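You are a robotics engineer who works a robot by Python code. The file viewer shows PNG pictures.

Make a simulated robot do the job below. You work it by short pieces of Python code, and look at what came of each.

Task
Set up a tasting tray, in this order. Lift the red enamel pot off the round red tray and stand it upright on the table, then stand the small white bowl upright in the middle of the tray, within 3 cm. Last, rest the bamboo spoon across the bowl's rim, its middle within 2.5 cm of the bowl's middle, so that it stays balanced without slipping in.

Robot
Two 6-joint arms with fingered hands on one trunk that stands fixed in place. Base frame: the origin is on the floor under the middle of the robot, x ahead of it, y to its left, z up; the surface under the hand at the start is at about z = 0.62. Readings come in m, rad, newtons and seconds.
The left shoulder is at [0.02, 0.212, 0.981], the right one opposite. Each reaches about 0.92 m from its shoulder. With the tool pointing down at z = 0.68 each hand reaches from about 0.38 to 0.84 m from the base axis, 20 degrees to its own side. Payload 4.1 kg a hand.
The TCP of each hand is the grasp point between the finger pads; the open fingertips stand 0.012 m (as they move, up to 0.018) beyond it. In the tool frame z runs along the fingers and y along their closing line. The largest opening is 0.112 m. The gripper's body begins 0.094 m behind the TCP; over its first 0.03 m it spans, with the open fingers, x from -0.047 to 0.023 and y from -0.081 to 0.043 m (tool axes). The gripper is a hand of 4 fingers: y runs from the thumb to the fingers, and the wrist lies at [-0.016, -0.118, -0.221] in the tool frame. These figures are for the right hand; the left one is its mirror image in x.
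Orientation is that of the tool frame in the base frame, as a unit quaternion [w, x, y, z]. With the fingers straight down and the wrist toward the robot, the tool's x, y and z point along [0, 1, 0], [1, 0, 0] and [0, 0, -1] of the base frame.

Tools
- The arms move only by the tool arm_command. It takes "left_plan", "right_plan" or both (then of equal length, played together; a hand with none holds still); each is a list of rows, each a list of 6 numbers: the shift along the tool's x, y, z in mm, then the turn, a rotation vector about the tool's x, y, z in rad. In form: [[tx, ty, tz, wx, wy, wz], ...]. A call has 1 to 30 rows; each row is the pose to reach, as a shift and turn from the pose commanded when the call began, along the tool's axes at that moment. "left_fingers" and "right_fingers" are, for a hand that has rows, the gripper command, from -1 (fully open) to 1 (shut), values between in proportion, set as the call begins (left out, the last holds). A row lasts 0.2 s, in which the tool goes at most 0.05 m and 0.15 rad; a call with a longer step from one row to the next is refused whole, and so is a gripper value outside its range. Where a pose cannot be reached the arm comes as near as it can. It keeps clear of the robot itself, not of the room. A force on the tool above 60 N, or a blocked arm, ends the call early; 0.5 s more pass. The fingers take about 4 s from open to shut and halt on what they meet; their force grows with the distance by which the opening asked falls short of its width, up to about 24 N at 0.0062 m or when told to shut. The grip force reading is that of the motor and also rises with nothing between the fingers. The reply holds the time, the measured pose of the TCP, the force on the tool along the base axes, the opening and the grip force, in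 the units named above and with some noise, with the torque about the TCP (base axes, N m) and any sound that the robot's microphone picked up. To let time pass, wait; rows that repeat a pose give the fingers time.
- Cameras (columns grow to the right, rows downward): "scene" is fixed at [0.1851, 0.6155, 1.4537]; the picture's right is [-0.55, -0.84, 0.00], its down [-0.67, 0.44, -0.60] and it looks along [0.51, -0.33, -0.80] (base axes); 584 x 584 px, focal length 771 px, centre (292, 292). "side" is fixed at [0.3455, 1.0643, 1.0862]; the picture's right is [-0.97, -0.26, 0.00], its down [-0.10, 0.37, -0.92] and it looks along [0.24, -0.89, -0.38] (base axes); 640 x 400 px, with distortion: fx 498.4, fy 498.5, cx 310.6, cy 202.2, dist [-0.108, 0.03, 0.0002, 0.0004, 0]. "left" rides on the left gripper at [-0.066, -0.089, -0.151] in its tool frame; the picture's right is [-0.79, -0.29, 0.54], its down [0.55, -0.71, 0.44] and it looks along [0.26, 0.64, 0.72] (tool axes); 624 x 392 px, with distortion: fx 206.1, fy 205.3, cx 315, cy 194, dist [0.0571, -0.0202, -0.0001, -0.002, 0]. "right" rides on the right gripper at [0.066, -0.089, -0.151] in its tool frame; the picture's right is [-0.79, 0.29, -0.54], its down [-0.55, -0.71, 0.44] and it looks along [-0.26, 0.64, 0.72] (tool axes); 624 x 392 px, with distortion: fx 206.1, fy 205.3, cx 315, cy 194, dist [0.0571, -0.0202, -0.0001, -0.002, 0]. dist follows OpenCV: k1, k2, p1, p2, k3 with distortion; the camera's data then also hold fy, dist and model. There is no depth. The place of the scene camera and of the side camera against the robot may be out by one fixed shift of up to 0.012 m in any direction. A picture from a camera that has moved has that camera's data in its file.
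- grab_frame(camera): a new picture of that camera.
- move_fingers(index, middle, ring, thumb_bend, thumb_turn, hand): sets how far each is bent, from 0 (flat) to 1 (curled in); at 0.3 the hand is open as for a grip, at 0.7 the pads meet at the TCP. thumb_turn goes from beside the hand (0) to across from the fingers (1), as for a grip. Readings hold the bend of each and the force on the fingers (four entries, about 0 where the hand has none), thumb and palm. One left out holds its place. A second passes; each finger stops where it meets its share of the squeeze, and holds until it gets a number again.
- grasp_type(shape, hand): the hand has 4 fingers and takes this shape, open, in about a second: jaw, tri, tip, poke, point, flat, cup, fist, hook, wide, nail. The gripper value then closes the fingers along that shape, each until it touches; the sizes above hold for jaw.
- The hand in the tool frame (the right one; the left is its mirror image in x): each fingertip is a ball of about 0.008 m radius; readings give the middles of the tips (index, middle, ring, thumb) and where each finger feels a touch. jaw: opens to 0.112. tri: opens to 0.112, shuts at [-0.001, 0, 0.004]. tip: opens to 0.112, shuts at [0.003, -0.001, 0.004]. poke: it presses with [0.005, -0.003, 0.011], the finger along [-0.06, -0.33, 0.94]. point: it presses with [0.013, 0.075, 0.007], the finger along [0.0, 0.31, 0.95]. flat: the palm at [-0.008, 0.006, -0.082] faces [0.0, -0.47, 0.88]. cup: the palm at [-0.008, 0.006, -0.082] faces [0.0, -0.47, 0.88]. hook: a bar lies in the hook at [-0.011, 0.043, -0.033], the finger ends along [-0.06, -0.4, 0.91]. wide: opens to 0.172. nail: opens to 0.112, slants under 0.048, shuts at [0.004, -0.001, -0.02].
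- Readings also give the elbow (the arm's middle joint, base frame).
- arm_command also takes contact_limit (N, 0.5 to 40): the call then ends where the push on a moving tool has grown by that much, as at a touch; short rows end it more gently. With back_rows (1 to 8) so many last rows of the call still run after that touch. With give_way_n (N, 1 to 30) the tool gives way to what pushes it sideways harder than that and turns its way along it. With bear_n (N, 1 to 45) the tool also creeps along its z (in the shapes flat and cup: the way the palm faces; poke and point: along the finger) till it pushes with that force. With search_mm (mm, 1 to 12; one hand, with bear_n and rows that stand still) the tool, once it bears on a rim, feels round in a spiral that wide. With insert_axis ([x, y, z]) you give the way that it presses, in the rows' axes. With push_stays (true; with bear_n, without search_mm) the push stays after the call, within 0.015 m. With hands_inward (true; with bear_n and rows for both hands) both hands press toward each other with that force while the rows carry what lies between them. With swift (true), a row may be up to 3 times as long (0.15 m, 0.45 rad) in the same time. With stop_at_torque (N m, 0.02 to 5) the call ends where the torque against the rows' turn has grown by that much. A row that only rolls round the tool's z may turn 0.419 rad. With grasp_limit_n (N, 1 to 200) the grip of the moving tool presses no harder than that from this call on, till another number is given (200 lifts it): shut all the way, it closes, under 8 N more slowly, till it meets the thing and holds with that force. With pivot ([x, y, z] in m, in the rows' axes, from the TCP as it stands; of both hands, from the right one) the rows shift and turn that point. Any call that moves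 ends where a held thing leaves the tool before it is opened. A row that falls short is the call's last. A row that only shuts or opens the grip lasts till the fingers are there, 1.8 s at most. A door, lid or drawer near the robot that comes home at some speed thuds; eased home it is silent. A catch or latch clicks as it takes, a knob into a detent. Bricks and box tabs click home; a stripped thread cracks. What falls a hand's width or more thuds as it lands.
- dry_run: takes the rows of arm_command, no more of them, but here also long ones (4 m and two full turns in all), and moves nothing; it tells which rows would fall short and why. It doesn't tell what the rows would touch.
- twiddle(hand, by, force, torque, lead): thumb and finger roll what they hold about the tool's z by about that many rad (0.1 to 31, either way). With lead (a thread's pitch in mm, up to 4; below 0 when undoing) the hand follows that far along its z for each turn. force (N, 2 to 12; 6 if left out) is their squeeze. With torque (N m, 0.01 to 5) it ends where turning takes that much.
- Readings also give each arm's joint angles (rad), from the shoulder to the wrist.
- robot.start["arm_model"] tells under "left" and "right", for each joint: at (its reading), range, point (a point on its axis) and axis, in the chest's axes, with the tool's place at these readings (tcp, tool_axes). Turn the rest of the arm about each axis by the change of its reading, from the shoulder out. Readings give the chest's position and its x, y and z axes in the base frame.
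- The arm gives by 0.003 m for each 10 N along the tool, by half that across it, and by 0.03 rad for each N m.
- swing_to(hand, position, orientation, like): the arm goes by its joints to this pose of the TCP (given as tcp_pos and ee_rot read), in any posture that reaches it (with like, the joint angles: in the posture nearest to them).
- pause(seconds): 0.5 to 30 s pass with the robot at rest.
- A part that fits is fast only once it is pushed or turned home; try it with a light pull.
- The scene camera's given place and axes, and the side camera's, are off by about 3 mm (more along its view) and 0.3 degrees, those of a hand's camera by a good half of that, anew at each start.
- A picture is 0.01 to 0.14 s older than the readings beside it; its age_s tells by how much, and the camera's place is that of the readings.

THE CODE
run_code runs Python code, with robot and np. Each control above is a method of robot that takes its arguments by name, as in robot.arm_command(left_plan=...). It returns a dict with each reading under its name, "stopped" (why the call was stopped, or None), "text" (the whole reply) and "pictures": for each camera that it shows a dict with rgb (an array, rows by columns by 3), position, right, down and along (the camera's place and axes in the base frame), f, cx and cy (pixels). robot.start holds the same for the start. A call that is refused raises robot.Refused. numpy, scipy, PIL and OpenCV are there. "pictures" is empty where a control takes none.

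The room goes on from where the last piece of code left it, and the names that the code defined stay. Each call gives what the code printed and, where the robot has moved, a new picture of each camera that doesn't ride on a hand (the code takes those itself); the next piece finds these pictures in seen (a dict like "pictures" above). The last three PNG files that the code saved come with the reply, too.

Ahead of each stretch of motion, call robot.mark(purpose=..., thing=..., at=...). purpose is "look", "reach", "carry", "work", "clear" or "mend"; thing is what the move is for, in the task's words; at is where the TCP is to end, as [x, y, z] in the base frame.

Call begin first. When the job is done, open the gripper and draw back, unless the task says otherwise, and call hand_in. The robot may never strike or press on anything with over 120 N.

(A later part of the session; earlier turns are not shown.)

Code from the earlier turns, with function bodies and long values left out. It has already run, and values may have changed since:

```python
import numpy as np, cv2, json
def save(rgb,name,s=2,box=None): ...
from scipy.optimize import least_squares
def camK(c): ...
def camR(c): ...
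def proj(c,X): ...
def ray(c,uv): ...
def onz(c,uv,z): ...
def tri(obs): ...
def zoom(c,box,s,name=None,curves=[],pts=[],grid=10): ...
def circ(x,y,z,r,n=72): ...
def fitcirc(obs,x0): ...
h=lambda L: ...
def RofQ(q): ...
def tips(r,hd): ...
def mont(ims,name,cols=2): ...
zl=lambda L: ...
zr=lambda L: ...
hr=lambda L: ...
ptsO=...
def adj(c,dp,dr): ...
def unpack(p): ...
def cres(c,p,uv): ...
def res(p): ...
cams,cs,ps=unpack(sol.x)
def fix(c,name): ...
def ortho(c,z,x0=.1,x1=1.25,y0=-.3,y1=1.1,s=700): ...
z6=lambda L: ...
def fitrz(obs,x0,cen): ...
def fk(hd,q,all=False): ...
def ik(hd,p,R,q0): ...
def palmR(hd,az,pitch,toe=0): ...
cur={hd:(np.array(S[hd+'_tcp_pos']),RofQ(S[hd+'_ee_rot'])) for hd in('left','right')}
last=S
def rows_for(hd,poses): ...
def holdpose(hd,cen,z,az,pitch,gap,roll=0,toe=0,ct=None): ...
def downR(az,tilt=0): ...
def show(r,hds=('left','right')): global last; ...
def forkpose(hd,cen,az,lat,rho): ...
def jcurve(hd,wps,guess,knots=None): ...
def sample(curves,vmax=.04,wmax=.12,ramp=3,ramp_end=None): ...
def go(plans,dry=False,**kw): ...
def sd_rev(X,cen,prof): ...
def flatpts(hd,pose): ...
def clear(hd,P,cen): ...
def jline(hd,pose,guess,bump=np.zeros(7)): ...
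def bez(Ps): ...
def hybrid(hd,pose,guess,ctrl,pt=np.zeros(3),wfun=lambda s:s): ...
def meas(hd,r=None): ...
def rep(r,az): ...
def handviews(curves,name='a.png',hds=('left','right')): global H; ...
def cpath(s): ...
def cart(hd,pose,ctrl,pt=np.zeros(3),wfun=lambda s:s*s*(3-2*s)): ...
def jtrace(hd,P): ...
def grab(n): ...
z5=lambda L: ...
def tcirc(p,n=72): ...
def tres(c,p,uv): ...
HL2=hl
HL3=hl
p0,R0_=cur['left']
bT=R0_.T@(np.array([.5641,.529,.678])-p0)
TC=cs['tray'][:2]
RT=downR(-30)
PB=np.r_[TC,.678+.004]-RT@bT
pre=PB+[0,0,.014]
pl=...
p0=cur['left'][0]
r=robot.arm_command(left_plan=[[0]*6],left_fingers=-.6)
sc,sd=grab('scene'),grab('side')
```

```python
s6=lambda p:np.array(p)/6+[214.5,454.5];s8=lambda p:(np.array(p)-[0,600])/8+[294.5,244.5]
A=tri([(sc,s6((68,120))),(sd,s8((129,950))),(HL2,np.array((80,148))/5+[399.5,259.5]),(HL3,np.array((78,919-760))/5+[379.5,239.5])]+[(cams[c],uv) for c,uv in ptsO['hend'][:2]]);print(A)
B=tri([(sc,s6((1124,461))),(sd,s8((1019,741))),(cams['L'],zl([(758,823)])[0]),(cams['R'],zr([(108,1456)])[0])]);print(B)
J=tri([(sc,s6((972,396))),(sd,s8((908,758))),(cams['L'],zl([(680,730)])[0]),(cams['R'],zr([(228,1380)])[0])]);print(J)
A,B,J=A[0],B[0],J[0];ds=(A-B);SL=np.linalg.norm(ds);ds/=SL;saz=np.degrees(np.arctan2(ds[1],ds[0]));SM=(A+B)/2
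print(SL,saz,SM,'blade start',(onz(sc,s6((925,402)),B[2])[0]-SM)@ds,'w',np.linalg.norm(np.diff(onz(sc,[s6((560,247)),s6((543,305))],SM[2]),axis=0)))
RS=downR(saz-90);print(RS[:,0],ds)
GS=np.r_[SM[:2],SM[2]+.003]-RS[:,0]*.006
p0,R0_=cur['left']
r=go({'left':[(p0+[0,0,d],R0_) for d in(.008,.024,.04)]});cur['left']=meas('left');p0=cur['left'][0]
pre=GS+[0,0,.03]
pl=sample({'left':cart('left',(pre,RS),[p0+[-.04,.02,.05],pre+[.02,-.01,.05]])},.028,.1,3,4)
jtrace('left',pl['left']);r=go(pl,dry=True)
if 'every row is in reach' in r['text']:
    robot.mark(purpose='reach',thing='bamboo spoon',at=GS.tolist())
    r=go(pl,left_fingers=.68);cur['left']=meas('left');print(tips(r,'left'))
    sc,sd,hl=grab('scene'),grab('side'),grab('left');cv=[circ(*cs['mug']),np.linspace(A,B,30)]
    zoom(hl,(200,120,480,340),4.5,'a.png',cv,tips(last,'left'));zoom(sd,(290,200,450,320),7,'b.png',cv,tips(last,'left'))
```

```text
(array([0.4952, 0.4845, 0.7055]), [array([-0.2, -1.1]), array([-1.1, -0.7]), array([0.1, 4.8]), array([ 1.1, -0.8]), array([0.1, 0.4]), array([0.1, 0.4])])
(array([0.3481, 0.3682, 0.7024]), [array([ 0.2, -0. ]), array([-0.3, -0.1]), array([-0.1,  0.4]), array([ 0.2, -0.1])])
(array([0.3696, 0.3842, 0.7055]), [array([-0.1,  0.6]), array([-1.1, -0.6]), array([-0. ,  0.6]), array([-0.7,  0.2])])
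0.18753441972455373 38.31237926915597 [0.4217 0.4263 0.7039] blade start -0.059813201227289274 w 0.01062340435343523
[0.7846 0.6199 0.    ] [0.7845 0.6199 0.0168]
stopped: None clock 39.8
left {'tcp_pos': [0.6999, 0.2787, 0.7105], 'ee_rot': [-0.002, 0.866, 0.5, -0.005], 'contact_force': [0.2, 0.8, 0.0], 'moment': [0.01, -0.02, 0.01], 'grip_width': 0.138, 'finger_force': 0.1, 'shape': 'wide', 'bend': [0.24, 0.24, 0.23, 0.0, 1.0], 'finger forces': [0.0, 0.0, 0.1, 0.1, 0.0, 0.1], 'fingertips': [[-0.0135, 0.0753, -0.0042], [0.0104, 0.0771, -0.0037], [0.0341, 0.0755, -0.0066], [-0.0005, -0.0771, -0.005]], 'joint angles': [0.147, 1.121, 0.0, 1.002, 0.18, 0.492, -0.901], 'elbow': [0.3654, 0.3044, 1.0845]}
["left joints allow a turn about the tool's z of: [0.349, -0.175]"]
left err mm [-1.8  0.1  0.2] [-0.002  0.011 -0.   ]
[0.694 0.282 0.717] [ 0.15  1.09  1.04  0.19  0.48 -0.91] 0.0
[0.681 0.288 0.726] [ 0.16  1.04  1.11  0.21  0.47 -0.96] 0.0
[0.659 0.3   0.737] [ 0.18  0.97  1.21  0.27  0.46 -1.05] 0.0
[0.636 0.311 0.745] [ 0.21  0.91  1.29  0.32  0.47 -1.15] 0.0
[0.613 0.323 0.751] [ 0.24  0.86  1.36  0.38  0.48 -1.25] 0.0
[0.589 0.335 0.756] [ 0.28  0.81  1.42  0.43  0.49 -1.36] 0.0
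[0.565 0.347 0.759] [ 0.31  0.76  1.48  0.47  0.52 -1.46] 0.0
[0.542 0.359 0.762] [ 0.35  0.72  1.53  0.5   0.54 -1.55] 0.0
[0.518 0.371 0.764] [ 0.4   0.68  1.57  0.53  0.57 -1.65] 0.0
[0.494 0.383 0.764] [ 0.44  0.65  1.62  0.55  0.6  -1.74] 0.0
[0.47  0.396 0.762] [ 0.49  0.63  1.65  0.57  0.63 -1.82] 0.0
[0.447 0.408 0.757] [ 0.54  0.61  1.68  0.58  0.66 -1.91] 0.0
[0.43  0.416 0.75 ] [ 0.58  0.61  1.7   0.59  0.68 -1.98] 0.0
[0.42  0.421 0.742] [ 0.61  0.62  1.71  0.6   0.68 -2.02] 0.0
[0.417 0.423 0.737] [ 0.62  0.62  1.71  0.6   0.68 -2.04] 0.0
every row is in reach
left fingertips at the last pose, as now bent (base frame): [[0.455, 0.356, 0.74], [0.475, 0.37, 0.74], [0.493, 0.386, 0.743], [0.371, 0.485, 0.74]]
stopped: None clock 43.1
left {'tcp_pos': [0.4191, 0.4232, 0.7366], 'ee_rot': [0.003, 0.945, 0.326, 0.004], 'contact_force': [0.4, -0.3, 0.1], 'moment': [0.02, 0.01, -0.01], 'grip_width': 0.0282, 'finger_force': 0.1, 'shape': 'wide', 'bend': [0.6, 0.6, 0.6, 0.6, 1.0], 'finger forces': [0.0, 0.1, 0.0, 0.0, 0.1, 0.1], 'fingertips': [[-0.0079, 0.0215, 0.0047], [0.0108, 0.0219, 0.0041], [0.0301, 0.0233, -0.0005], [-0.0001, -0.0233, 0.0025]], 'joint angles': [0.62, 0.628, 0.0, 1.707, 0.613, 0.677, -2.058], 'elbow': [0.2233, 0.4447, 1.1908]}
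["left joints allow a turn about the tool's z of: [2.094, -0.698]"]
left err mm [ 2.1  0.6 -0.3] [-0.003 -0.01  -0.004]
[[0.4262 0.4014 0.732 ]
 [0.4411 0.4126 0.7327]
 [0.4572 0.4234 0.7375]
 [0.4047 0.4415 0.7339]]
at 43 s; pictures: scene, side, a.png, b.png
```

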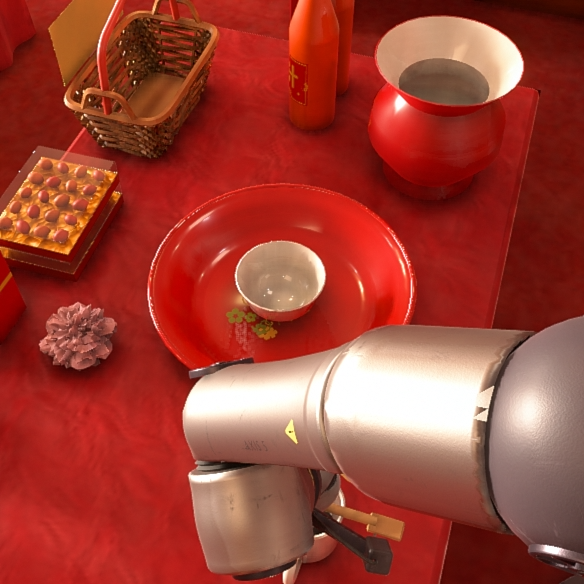

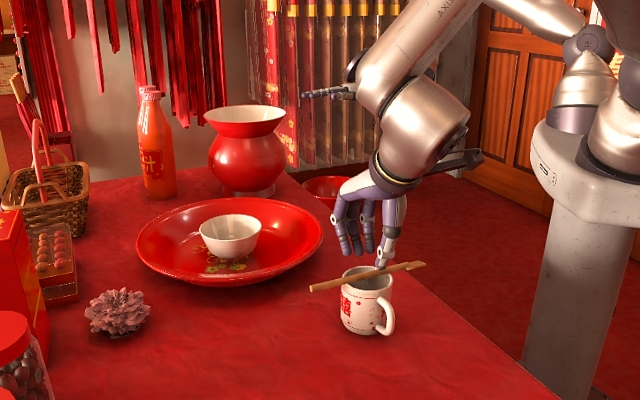

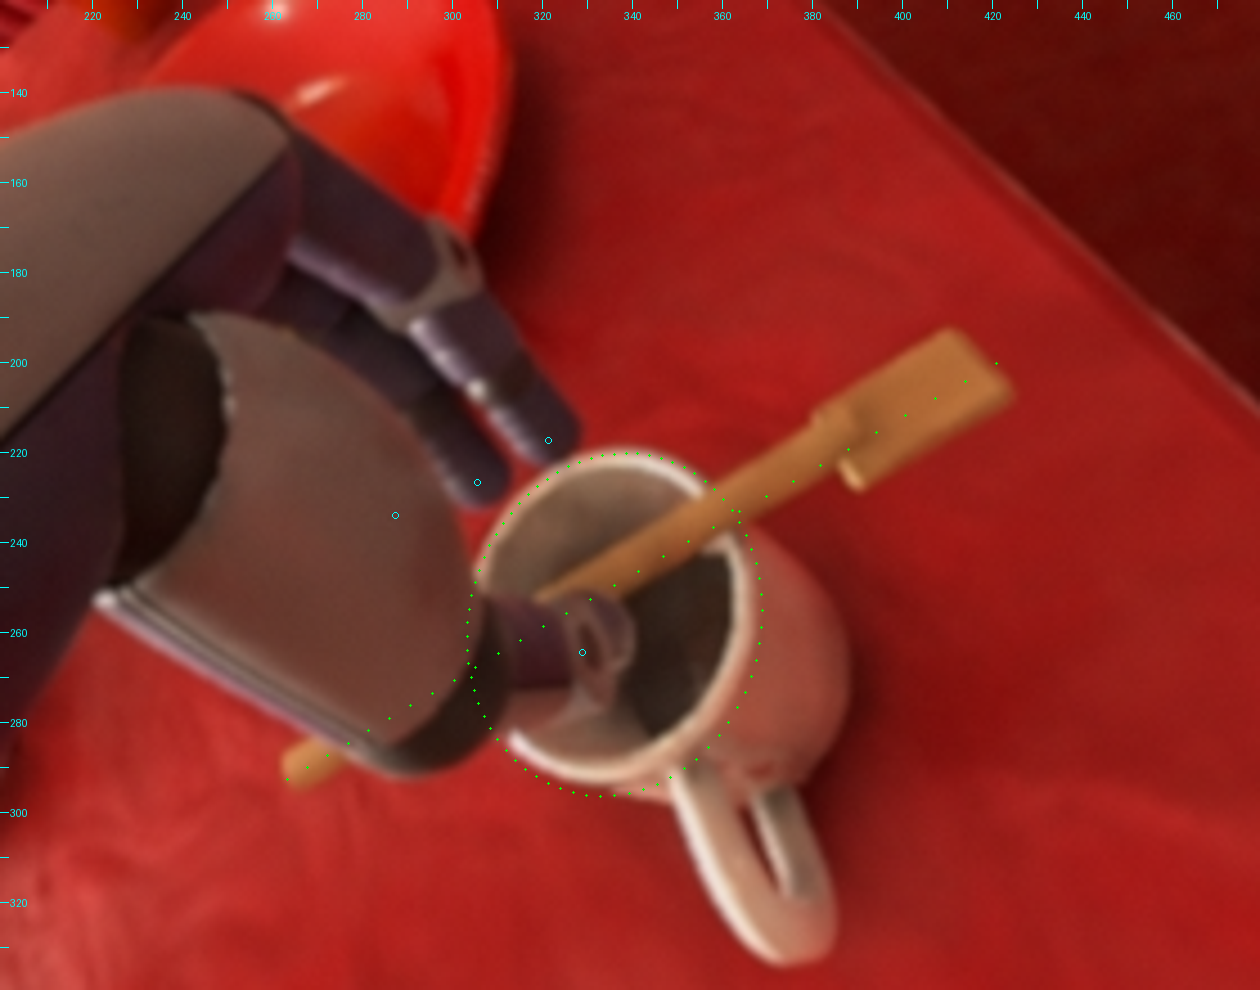

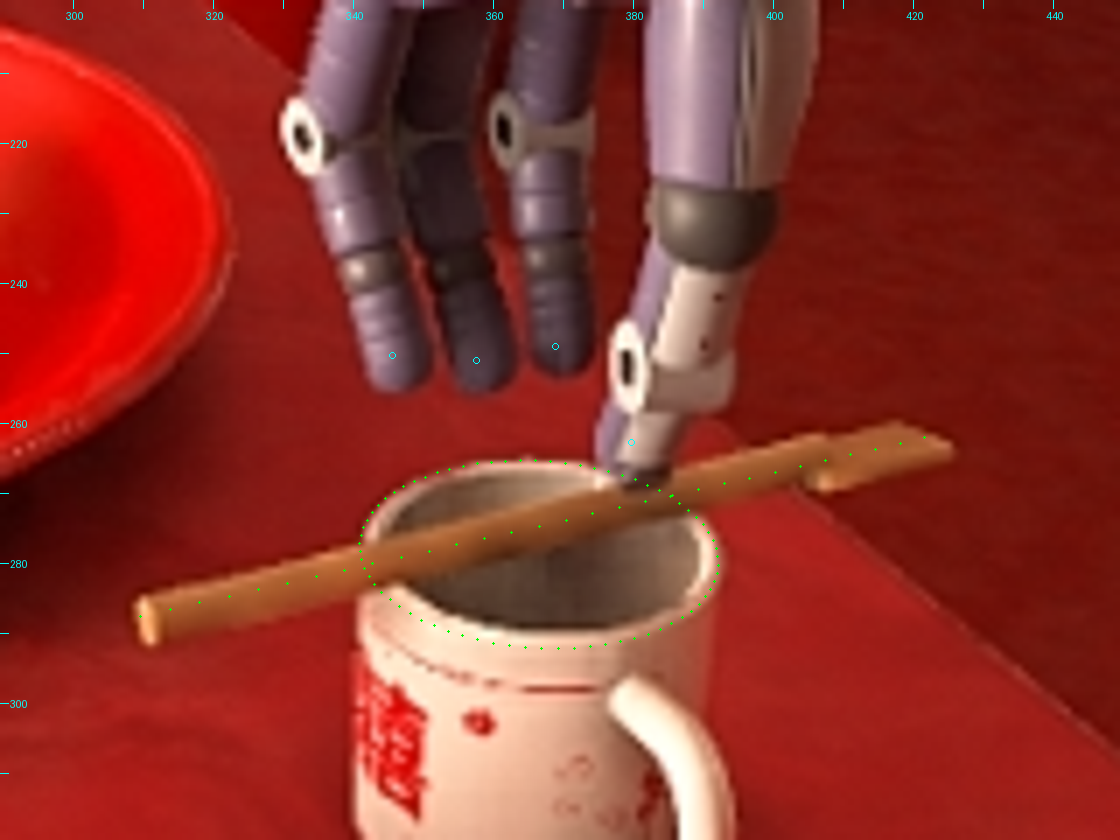

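```python
scB,sdB,hlB=sc,sd,hl
GS=np.r_[SM[:2],.707]-RS[:,0]*.004+RS[:,1]*.0015
pl=sample({'left':cart('left',(GS,RS),[GS+[0,0,.018]])},.011,.1,2,3)
r=go(pl);print(tips(r,'left'))
sc,sd,hl=grab('scene'),grab('side'),grab('left')
i1=zoom(hl,(220,140,460,310),4,None,[],tips(last,'left'));i2=zoom(sd,(295,230,445,320),6.4,None,[],tips(last,'left'))
if max(r['left_finger forces'])<1:
    r=robot.arm_command(left_plan=[[0]*6],left_fingers=1,grasp_limit_n=8);show(r,('left',));print(tips(r,'left'))
sc,sd,hl=grab('scene'),grab('side'),grab('left')
mont([i1,zoom(hl,(220,140,460,310),4,None,[],tips(last,'left'))],'a.png',1);mont([i2,zoom(sd,(295,230,445,320),6.4,None,[],tips(last,'left'))],'b.png',1)
mont([zoom(scB,(220,230,340,330),7,None,[circ(*TC,.683,.0577)]),zoom(sdB,(180,195,280,275),8,None,[circ(*TC,.683,.0577)])],'c.png',1)
```

```text
stopped: None clock 44.4
left {'tcp_pos': [0.4191, 0.4256, 0.7065], 'ee_rot': [-0.001, 0.945, 0.326, 0.001], 'contact_force': [0.5, 2.2, 1.6], 'moment': [-0.03, -0.04, 0.03], 'grip_width': 0.0281, 'finger_force': 0.1, 'shape': 'wide', 'bend': [0.61, 0.6, 0.6, 0.6, 1.0], 'finger forces': [1.6, 0.0, 0.5, 0.1, 0.0, 0.0], 'fingertips': [[-0.0085, 0.0201, 0.0039], [0.0108, 0.0219, 0.0041], [0.0305, 0.0223, -0.0009], [-0.0001, -0.0233, 0.0025]], 'touch': [[-0.0126, 0.0245, 0.0093], None, [0.0332, 0.0248, 0.0093], None], 'joint angles': [0.637, 0.693, 0.0, 1.688, 0.634, 0.646, -2.105], 'elbow': [0.2358, 0.4491, 1.1723]}
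["left joints allow a turn about the tool's z of: [2.094, -0.698]"]
left err mm [-0.4  2.9 -0.5] [ 0.003 -0.001 -0.004]
[[0.4248 0.4045 0.7026]
 [0.4411 0.415  0.7024]
 [0.4569 0.4268 0.7074]
 [0.4047 0.4439 0.704 ]]
at 44 s; pictures: scene, side, a.png, b.png, c.png
```

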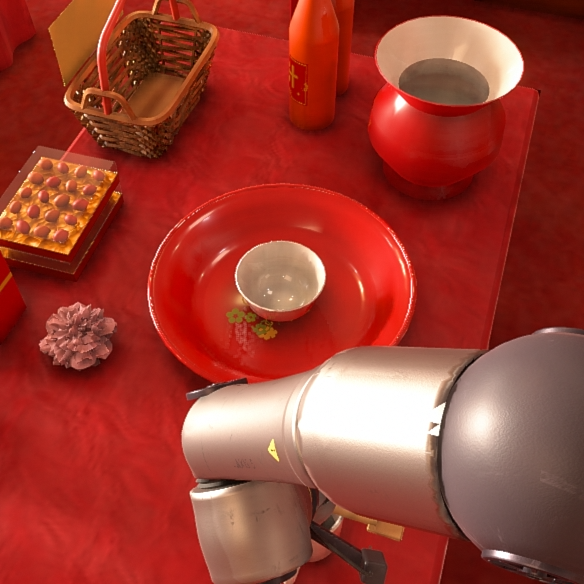

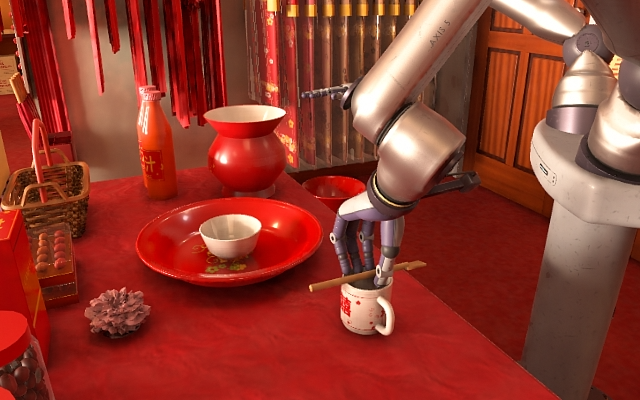

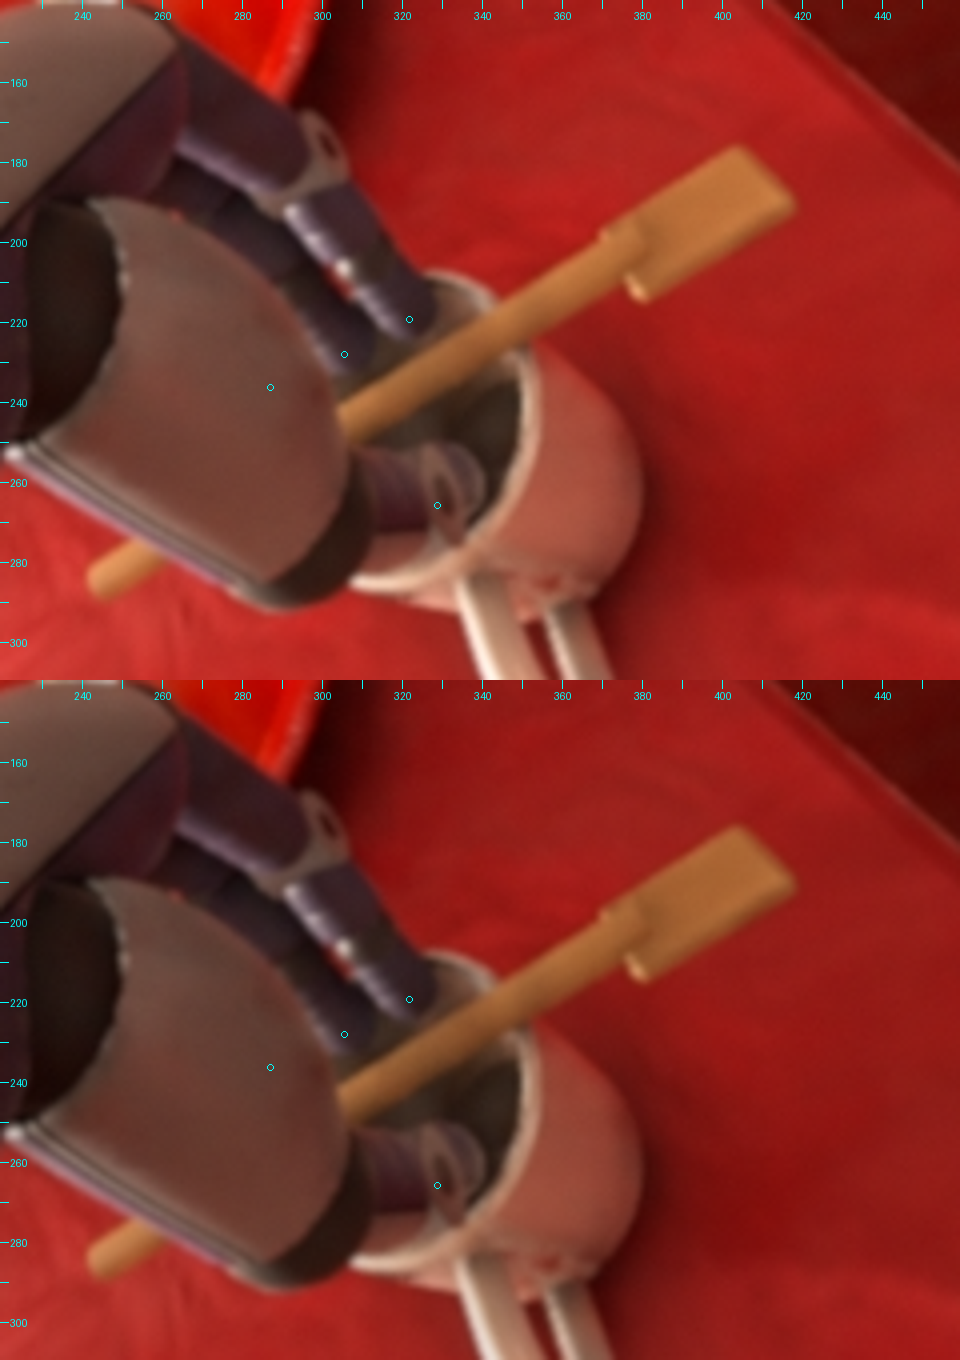

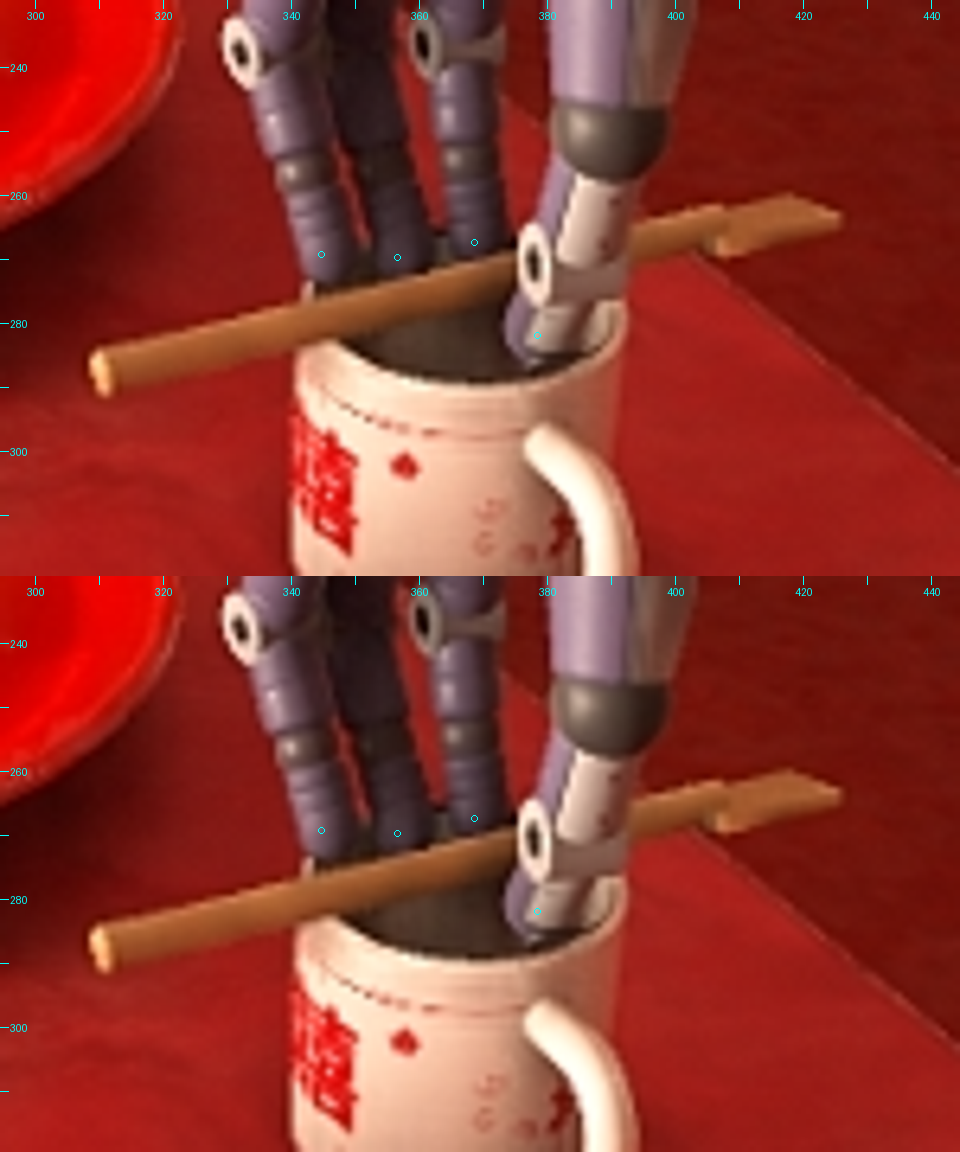

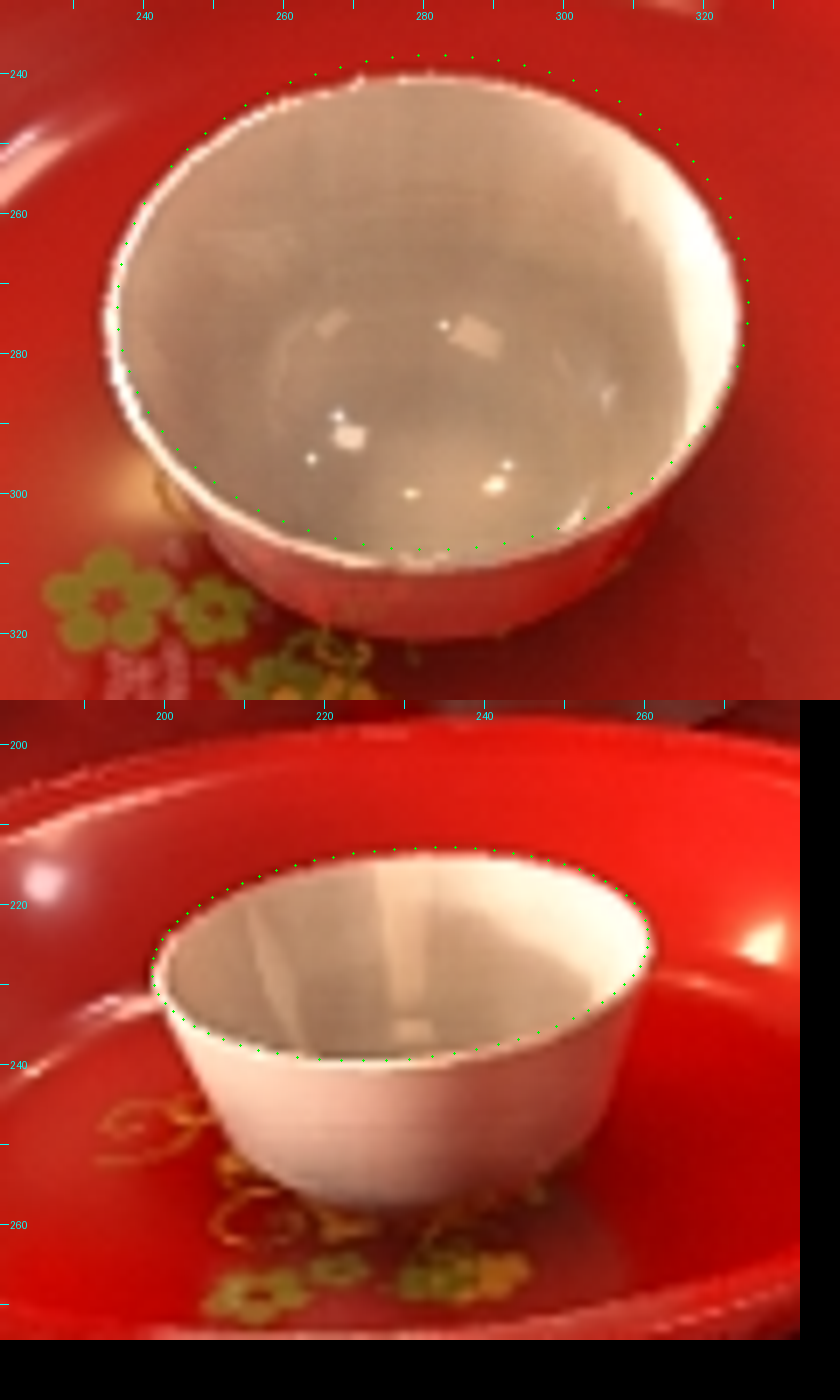

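```python
obs=[(scB,np.array([(102,320),(425,73),(742,315),(425,575)])/7+[219.5,229.5]),(sdB,(np.array([(150,980),(440,850),(652,940),(375,1067)])-[0,700])/8+[179.5,194.5])]
o=least_squares(lambda p:np.concatenate([cres(c,p,uv) for c,uv in obs]),[*TC,.683,.0577],x_scale=.003);print(o.x,o.fun.round(1));BC=o.x
r=robot.arm_command(left_plan=[[0]*6],left_fingers=1,grasp_limit_n=8);show(r,('left',));print(tips(r,'left'))
sc,sd,hl=grab('scene'),grab('side'),grab('left')
mont([zoom(hl,(220,140,460,310),4,None,[],tips(last,'left')),zoom(sd,(295,230,445,320),6.4,None,[],tips(last,'left'))],'a.png',1)
```

```text
[0.7006 0.2873 0.6839 0.0582] [-0.1 -0.3  0.2  0.3  0.3  0.3 -0.5 -0.3]
stopped: None clock 46.3
left {'tcp_pos': [0.4185, 0.4239, 0.7063], 'ee_rot': [-0.002, 0.945, 0.326, 0.001], 'contact_force': [1.1, -0.5, 0.0], 'mean force': [0.14, 0.06, 0.54], 'moment': [-0.04, -0.01, -0.04], 'grip_width': 0.0056, 'finger_force': 7.9, 'shape': 'wide', 'bend': [0.67, 0.69, 0.71, 0.68, 1.0], 'finger forces': [4.7, 1.5, 1.3, 0.0, 7.6, 0.0], 'fingertips': [[-0.0068, 0.0117, 0.0048], [0.0111, 0.0092, 0.0041], [0.029, 0.0053, 0.0003], [-0.0012, -0.0109, 0.0026]], 'touch': [[-0.0074, 0.0066, 0.0043], [0.0098, 0.0032, 0.0031], [0.0276, -0.0006, 0.0012], [0.0008, -0.0051, 0.0023]], 'joint angles': [0.637, 0.695, 0.0, 1.689, 0.635, 0.642, -2.107], 'elbow': [0.2357, 0.4504, 1.1756]}
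["left joints allow a turn about the tool's z of: [2.094, -0.698]"]
[[0.4204 0.4105 0.7014]
 [0.4329 0.4235 0.7022]
 [0.4446 0.4376 0.7061]
 [0.4108 0.4318 0.7037]]
at 46 s; pictures: scene, side, a.png
```

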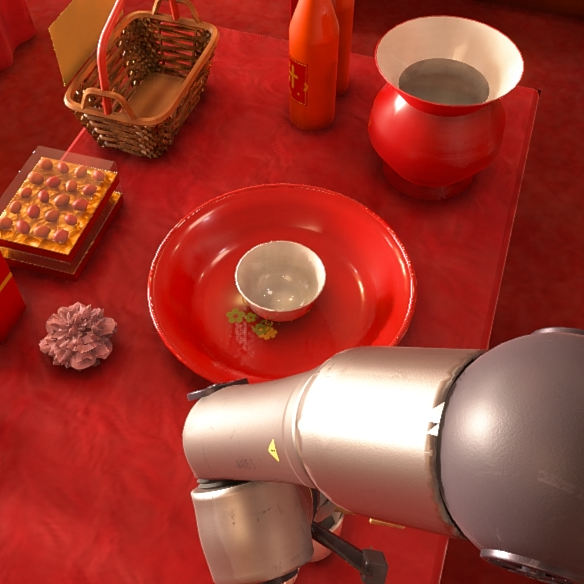

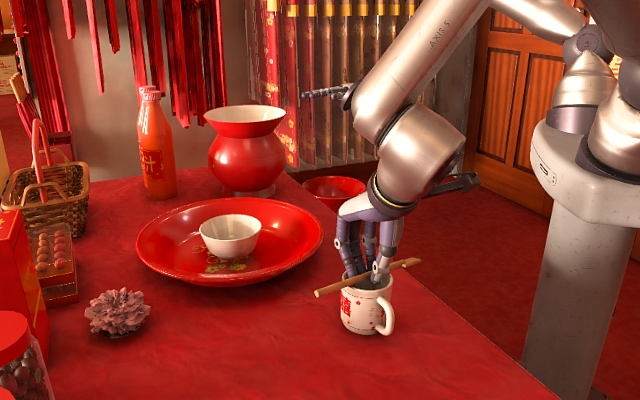

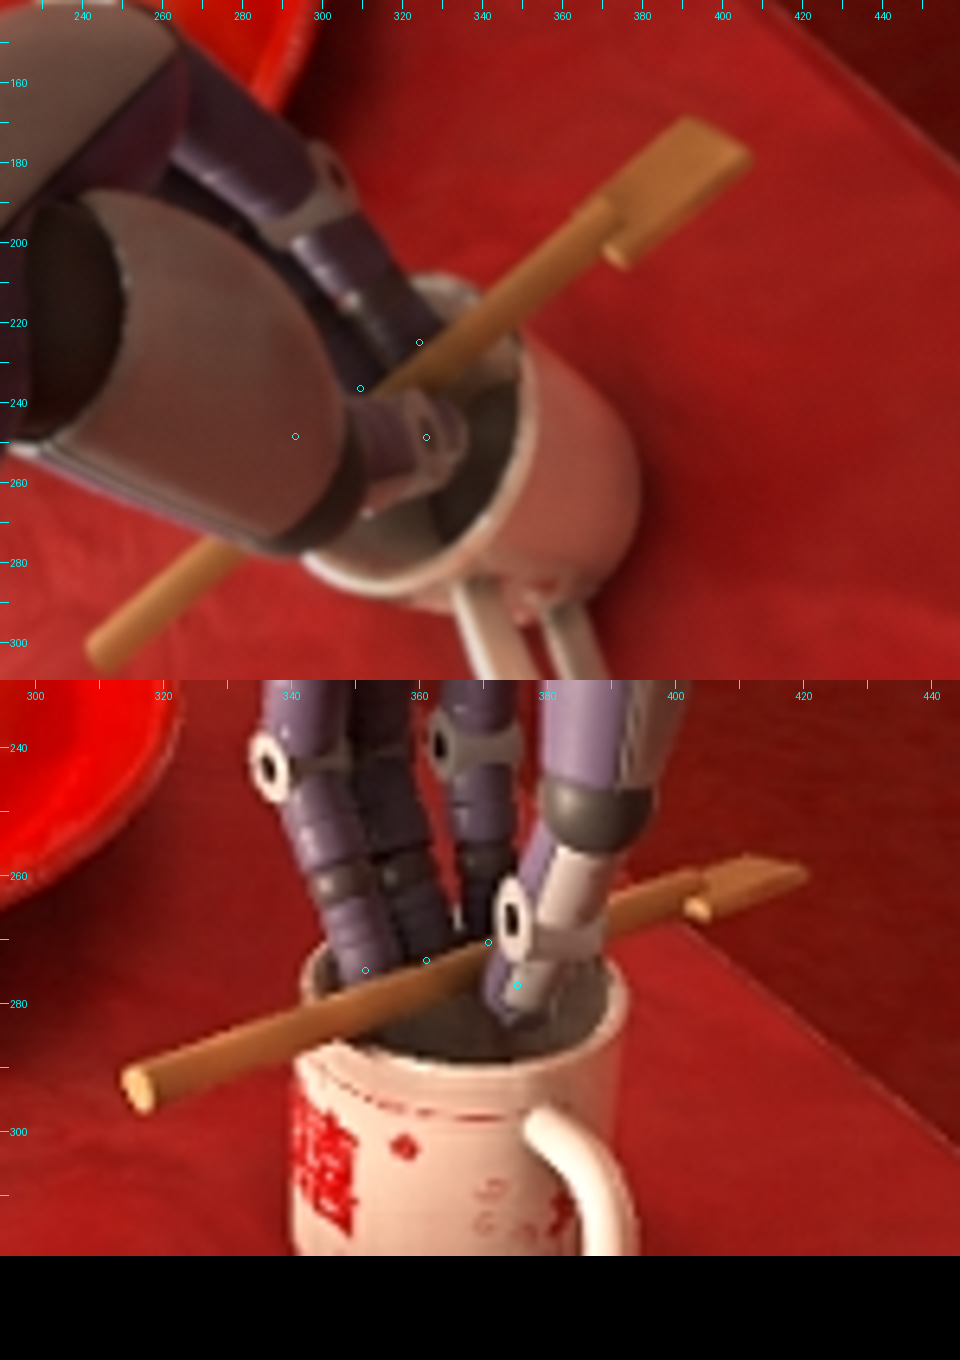

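```python
h4=lambda p:np.array(p)/4+[219.5,139.5];d6=lambda p:(np.array(p)-[0,680])/6.4+[294.5,229.5]
A2=tri([(hl,h4((93,658))),(sd,d6((138,1089)))]);B2=tri([(hl,h4((722,136))),(sd,d6((779,864)))]);print(A2,B2)
cur['left']=meas('left');p0,R0_=cur['left']
A2=onz(hl,h4((93,658)),.7045)[0];B2=onz(hl,h4((722,136)),.7025)[0];print(A2,B2,np.linalg.norm(A2-B2))
At,Bt=R0_.T@(A2-p0),R0_.T@(B2-p0);print(At,Bt)
dt=(At-Bt)/np.linalg.norm(At-Bt);Mt=(At+Bt)/2
RP=downR(-33);PS=np.r_[BC[:2],0]-RP@(Mt-.009*dt);PS[2]=.7063+(.6835-.699)
pre=PS+[0,0,.014]
pl=sample({'left':cart('left',(pre,RP),[p0+[0,0,.06],pre+[-.02,.01,.06]])},.027,.08,4,4)
jtrace('left',pl['left']);r=go(pl,dry=True)
if 'every row is in reach' in r['text']:
    robot.mark(purpose='carry',thing='bamboo spoon',at=PS.tolist())
    r=go(pl);cur['left']=meas('left');p0,R0_=cur['left']
    sc,sd,hl=grab('scene'),grab('side'),grab('left');cv=[circ(*BC),np.linspace(p0+R0_@At,p0+R0_@Bt,21)]
    mont([zoom(hl,(220,140,460,330),4,None,cv),zoom(sd,(160,180,310,270),6.4,None,cv)],'a.png',1);zoom(sc,(190,210,380,340),5,'b.png',cv)
```

```text
(array([0.4836, 0.4962, 0.7062]), [array([1. , 0.6]), array([-0.5, -0.7])]) (array([0.3576, 0.3615, 0.7046]), [array([1. , 0.3]), array([-0.4, -0.3])])
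[0.4871 0.4966 0.7045] [0.3591 0.3599 0.7025] 0.18729377276185896
[ 0.0988 -0.0149  0.0022] [-0.0862  0.0138  0.0035]
[0.42  0.423 0.713] [ 0.63  0.68  1.69  0.63  0.65 -2.09] 0.0
[0.427 0.42  0.723] [ 0.61  0.67  1.69  0.62  0.65 -2.05] 0.0
[0.442 0.413 0.733] [ 0.57  0.66  1.67  0.6   0.64 -1.98] 0.0
[0.464 0.402 0.741] [ 0.52  0.67  1.64  0.59  0.63 -1.9 ] 0.0
[0.488 0.391 0.746] [ 0.48  0.68  1.61  0.57  0.61 -1.81] 0.0
[0.511 0.38  0.749] [ 0.43  0.71  1.56  0.55  0.59 -1.72] 0.0
[0.535 0.369 0.75 ] [ 0.39  0.74  1.52  0.53  0.57 -1.64] 0.0
[0.559 0.358 0.75 ] [ 0.35  0.77  1.46  0.5   0.55 -1.55] 0.0
[0.582 0.347 0.749] [ 0.31  0.81  1.4   0.46  0.54 -1.45] 0.0
[0.606 0.335 0.747] [ 0.28  0.86  1.34  0.42  0.53 -1.36] 0.0
[0.629 0.324 0.743] [ 0.24  0.91  1.26  0.37  0.53 -1.26] 0.0
[0.652 0.313 0.738] [ 0.22  0.97  1.18  0.32  0.53 -1.17] 0.0
[0.675 0.303 0.729] [ 0.19  1.03  1.08  0.27  0.54 -1.09] 0.0
[0.69  0.295 0.72 ] [ 0.18  1.09  1.    0.25  0.55 -1.04] 0.0
[0.699 0.291 0.711] [ 0.17  1.13  0.95  0.23  0.56 -1.01] 0.0
[0.701 0.29  0.705] [ 0.18  1.15  0.93  0.23  0.56 -1.01] 0.0
every row is in reach
left fingertips at the last pose, as now bent (base frame): [[0.708, 0.279, 0.698], [0.716, 0.296, 0.699], [0.723, 0.312, 0.703], [0.692, 0.296, 0.7]]
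stopped: None clock 49.9
left {'tcp_pos': [0.702, 0.2906, 0.7025], 'ee_rot': [0.0, 0.878, 0.479, -0.003], 'contact_force': [0.1, 0.2, -0.5], 'moment': [-0.02, 0.04, -0.02], 'grip_width': 0.0052, 'finger_force': 7.9, 'shape': 'wide', 'bend': [0.67, 0.69, 0.7, 0.68, 1.0], 'finger forces': [4.4, 2.0, 1.1, 0.1, 7.4, 0.1], 'fingertips': [[-0.007, 0.0108, 0.0053], [0.0111, 0.0092, 0.0041], [0.0289, 0.0071, 0.0014], [0.0009, -0.0123, 0.0036]], 'touch': [[-0.0085, 0.0055, 0.0039], [0.0097, 0.0033, 0.0043], [0.0271, 0.0008, 0.0025], [0.0006, -0.0046, 0.0031]], 'joint angles': [0.175, 1.159, 0.0, 0.911, 0.225, 0.571, -0.998], 'elbow': [0.3699, 0.3082, 1.0691]}
["left joints allow a turn about the tool's z of: [0.349, -0.175]"]
left err mm [ 0.7  0.7 -2.3] [-0.003  0.005  0.004]
at 50 s; pictures: scene, side, a.png, b.png
```

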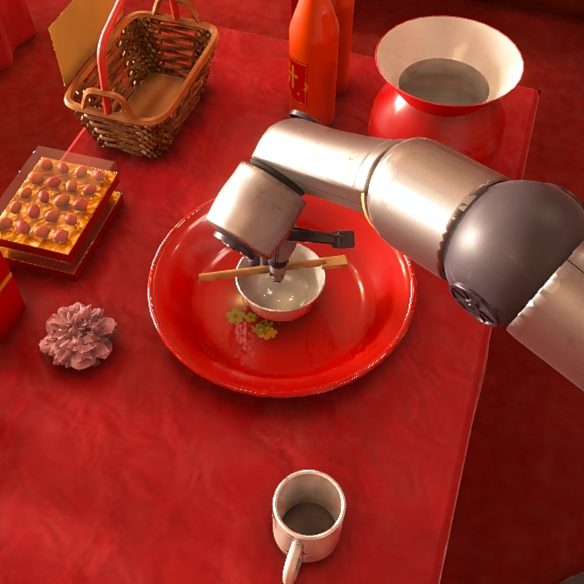

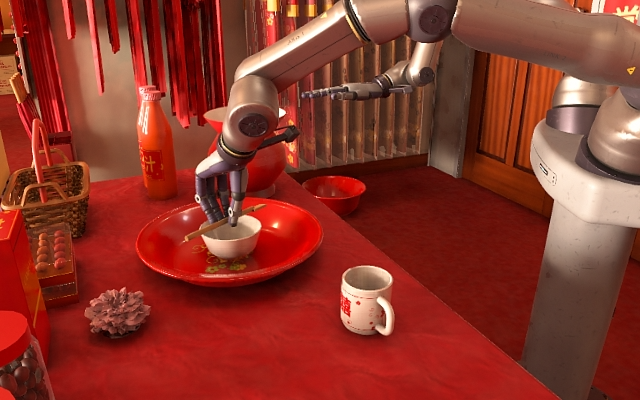

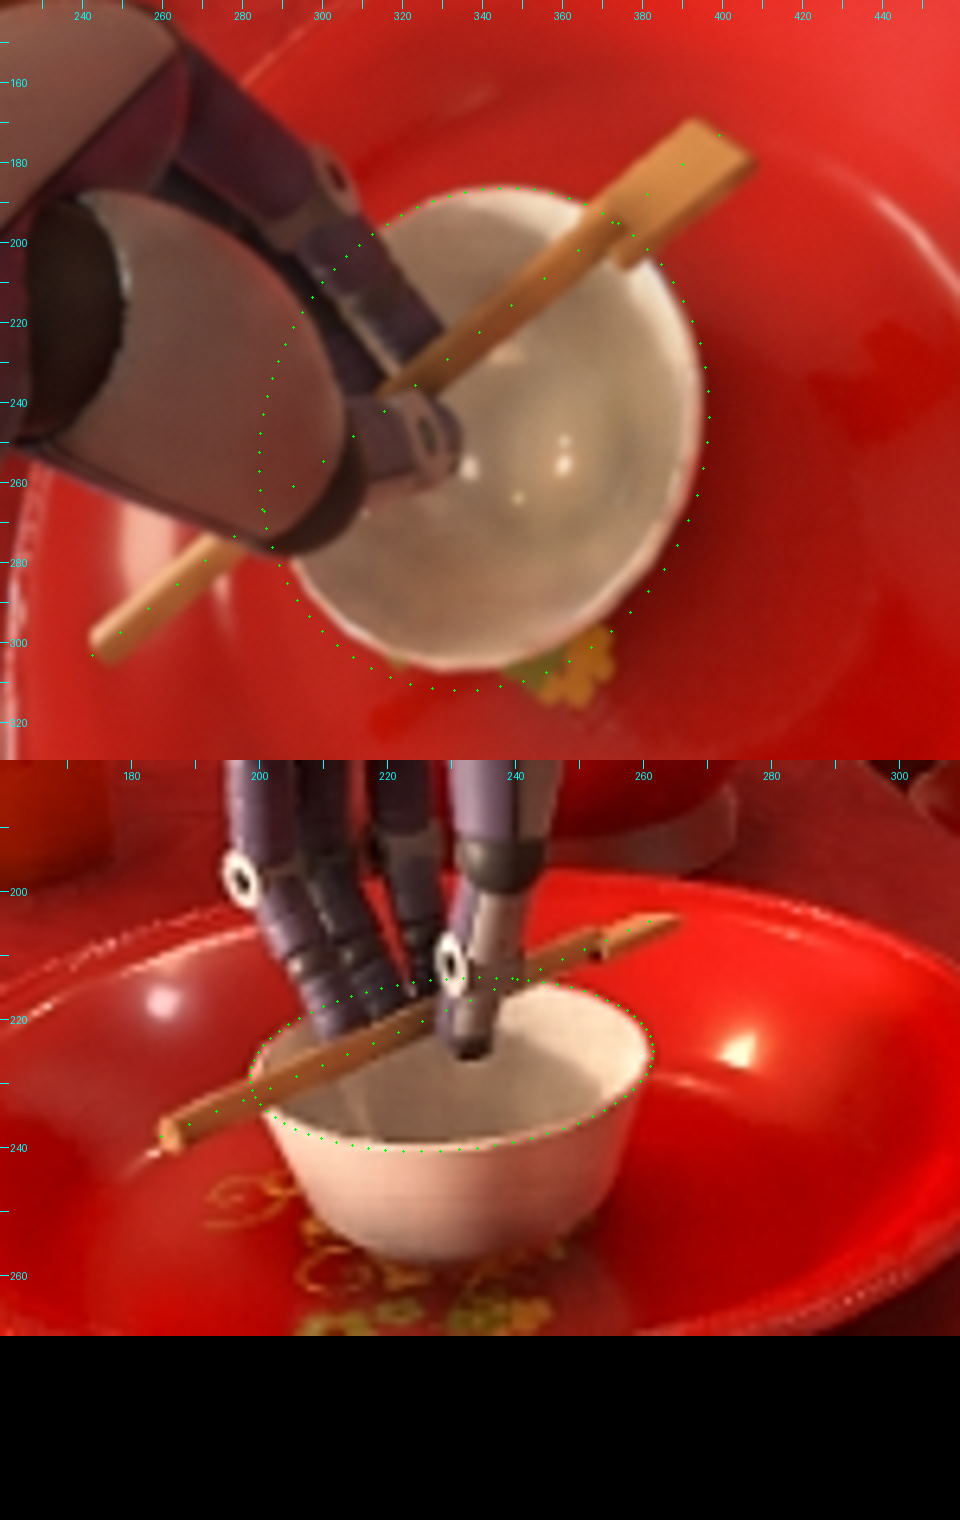

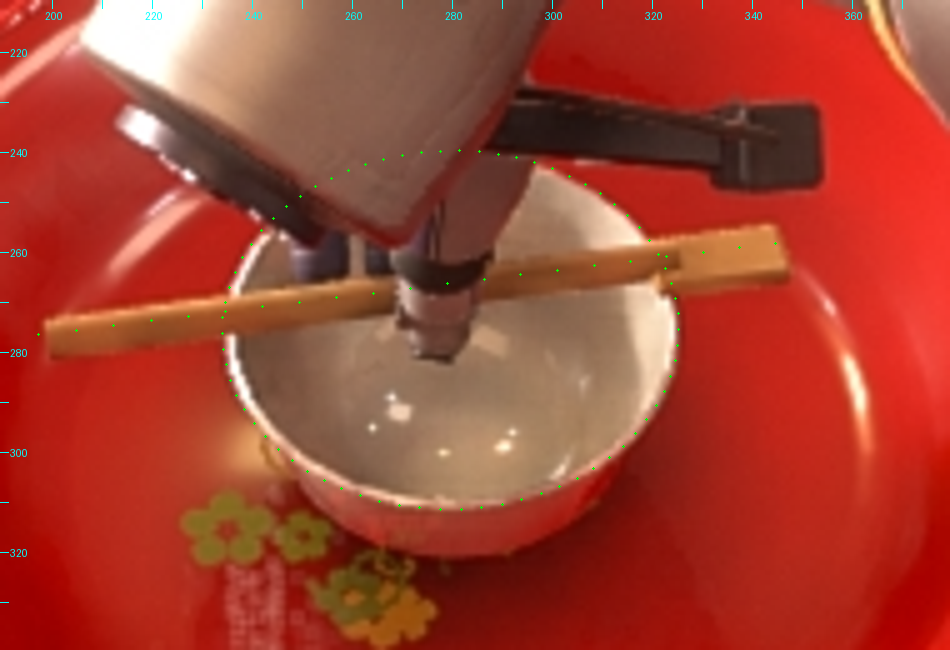

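```python
xy=PS[:2]+(RP@dt)[:2]*.002
r=go({'left':[(np.r_[xy,z],RP) for z in(.699,.696,.694,.6925,.691,.690,.689,.688,.687)]},contact_limit=2)
p0,R0_=meas('left')
sc,sd,hl=grab('scene'),grab('side'),grab('left');cv=[]
mont([zoom(hl,(220,140,460,330),4,None,cv),zoom(sd,(160,180,310,270),6.4,None,cv)],'a.png',1);zoom(sc,(190,210,380,340),5,'b.png',cv)
zoom(grab('right'),(50,50,170,150),8,'c.png')
```

```text
stopped: stopped in row 8 (left hand): the force on the tool changed by as much as was asked; the commanded pose now lies on the row's line, as far along as the tool got clock 52.0
left {'tcp_pos': [0.7008, 0.2916, 0.6913], 'ee_rot': [-0.002, 0.878, 0.478, 0.001], 'contact_force': [0.3, -0.1, 0.3], 'moment': [0.01, -0.01, 0.0], 'grip_width': 0.0051, 'finger_force': 8.0, 'shape': 'wide', 'bend': [0.67, 0.69, 0.7, 0.68, 1.0], 'finger forces': [4.6, 2.1, 1.0, 0.0, 7.8, 0.0], 'fingertips': [[-0.007, 0.0108, 0.0053], [0.0111, 0.0092, 0.0041], [0.0289, 0.0071, 0.0014], [0.0009, -0.0123, 0.0036]], 'touch': [[-0.0076, 0.0051, 0.0045], [0.0098, 0.0022, 0.0038], [0.0262, -0.0004, 0.0018], [0.0017, -0.005, 0.0032]], 'joint angles': [0.182, 1.176, 0.0, 0.906, 0.23, 0.552, -1.018], 'elbow': [0.372, 0.3104, 1.0614]}
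["left joints allow a turn about the tool's z of: [0.349, -0.175]", "stopped in row 8 (left hand): the force on the tool changed by as much as was asked; the commanded pose now lies on the row's line, as far along as the tool got"]
left err mm [-1.3 -0.2  4.3] [0.004 0.    0.002]
at 52 s; pictures: scene, side, a.png, b.png, c.png
```

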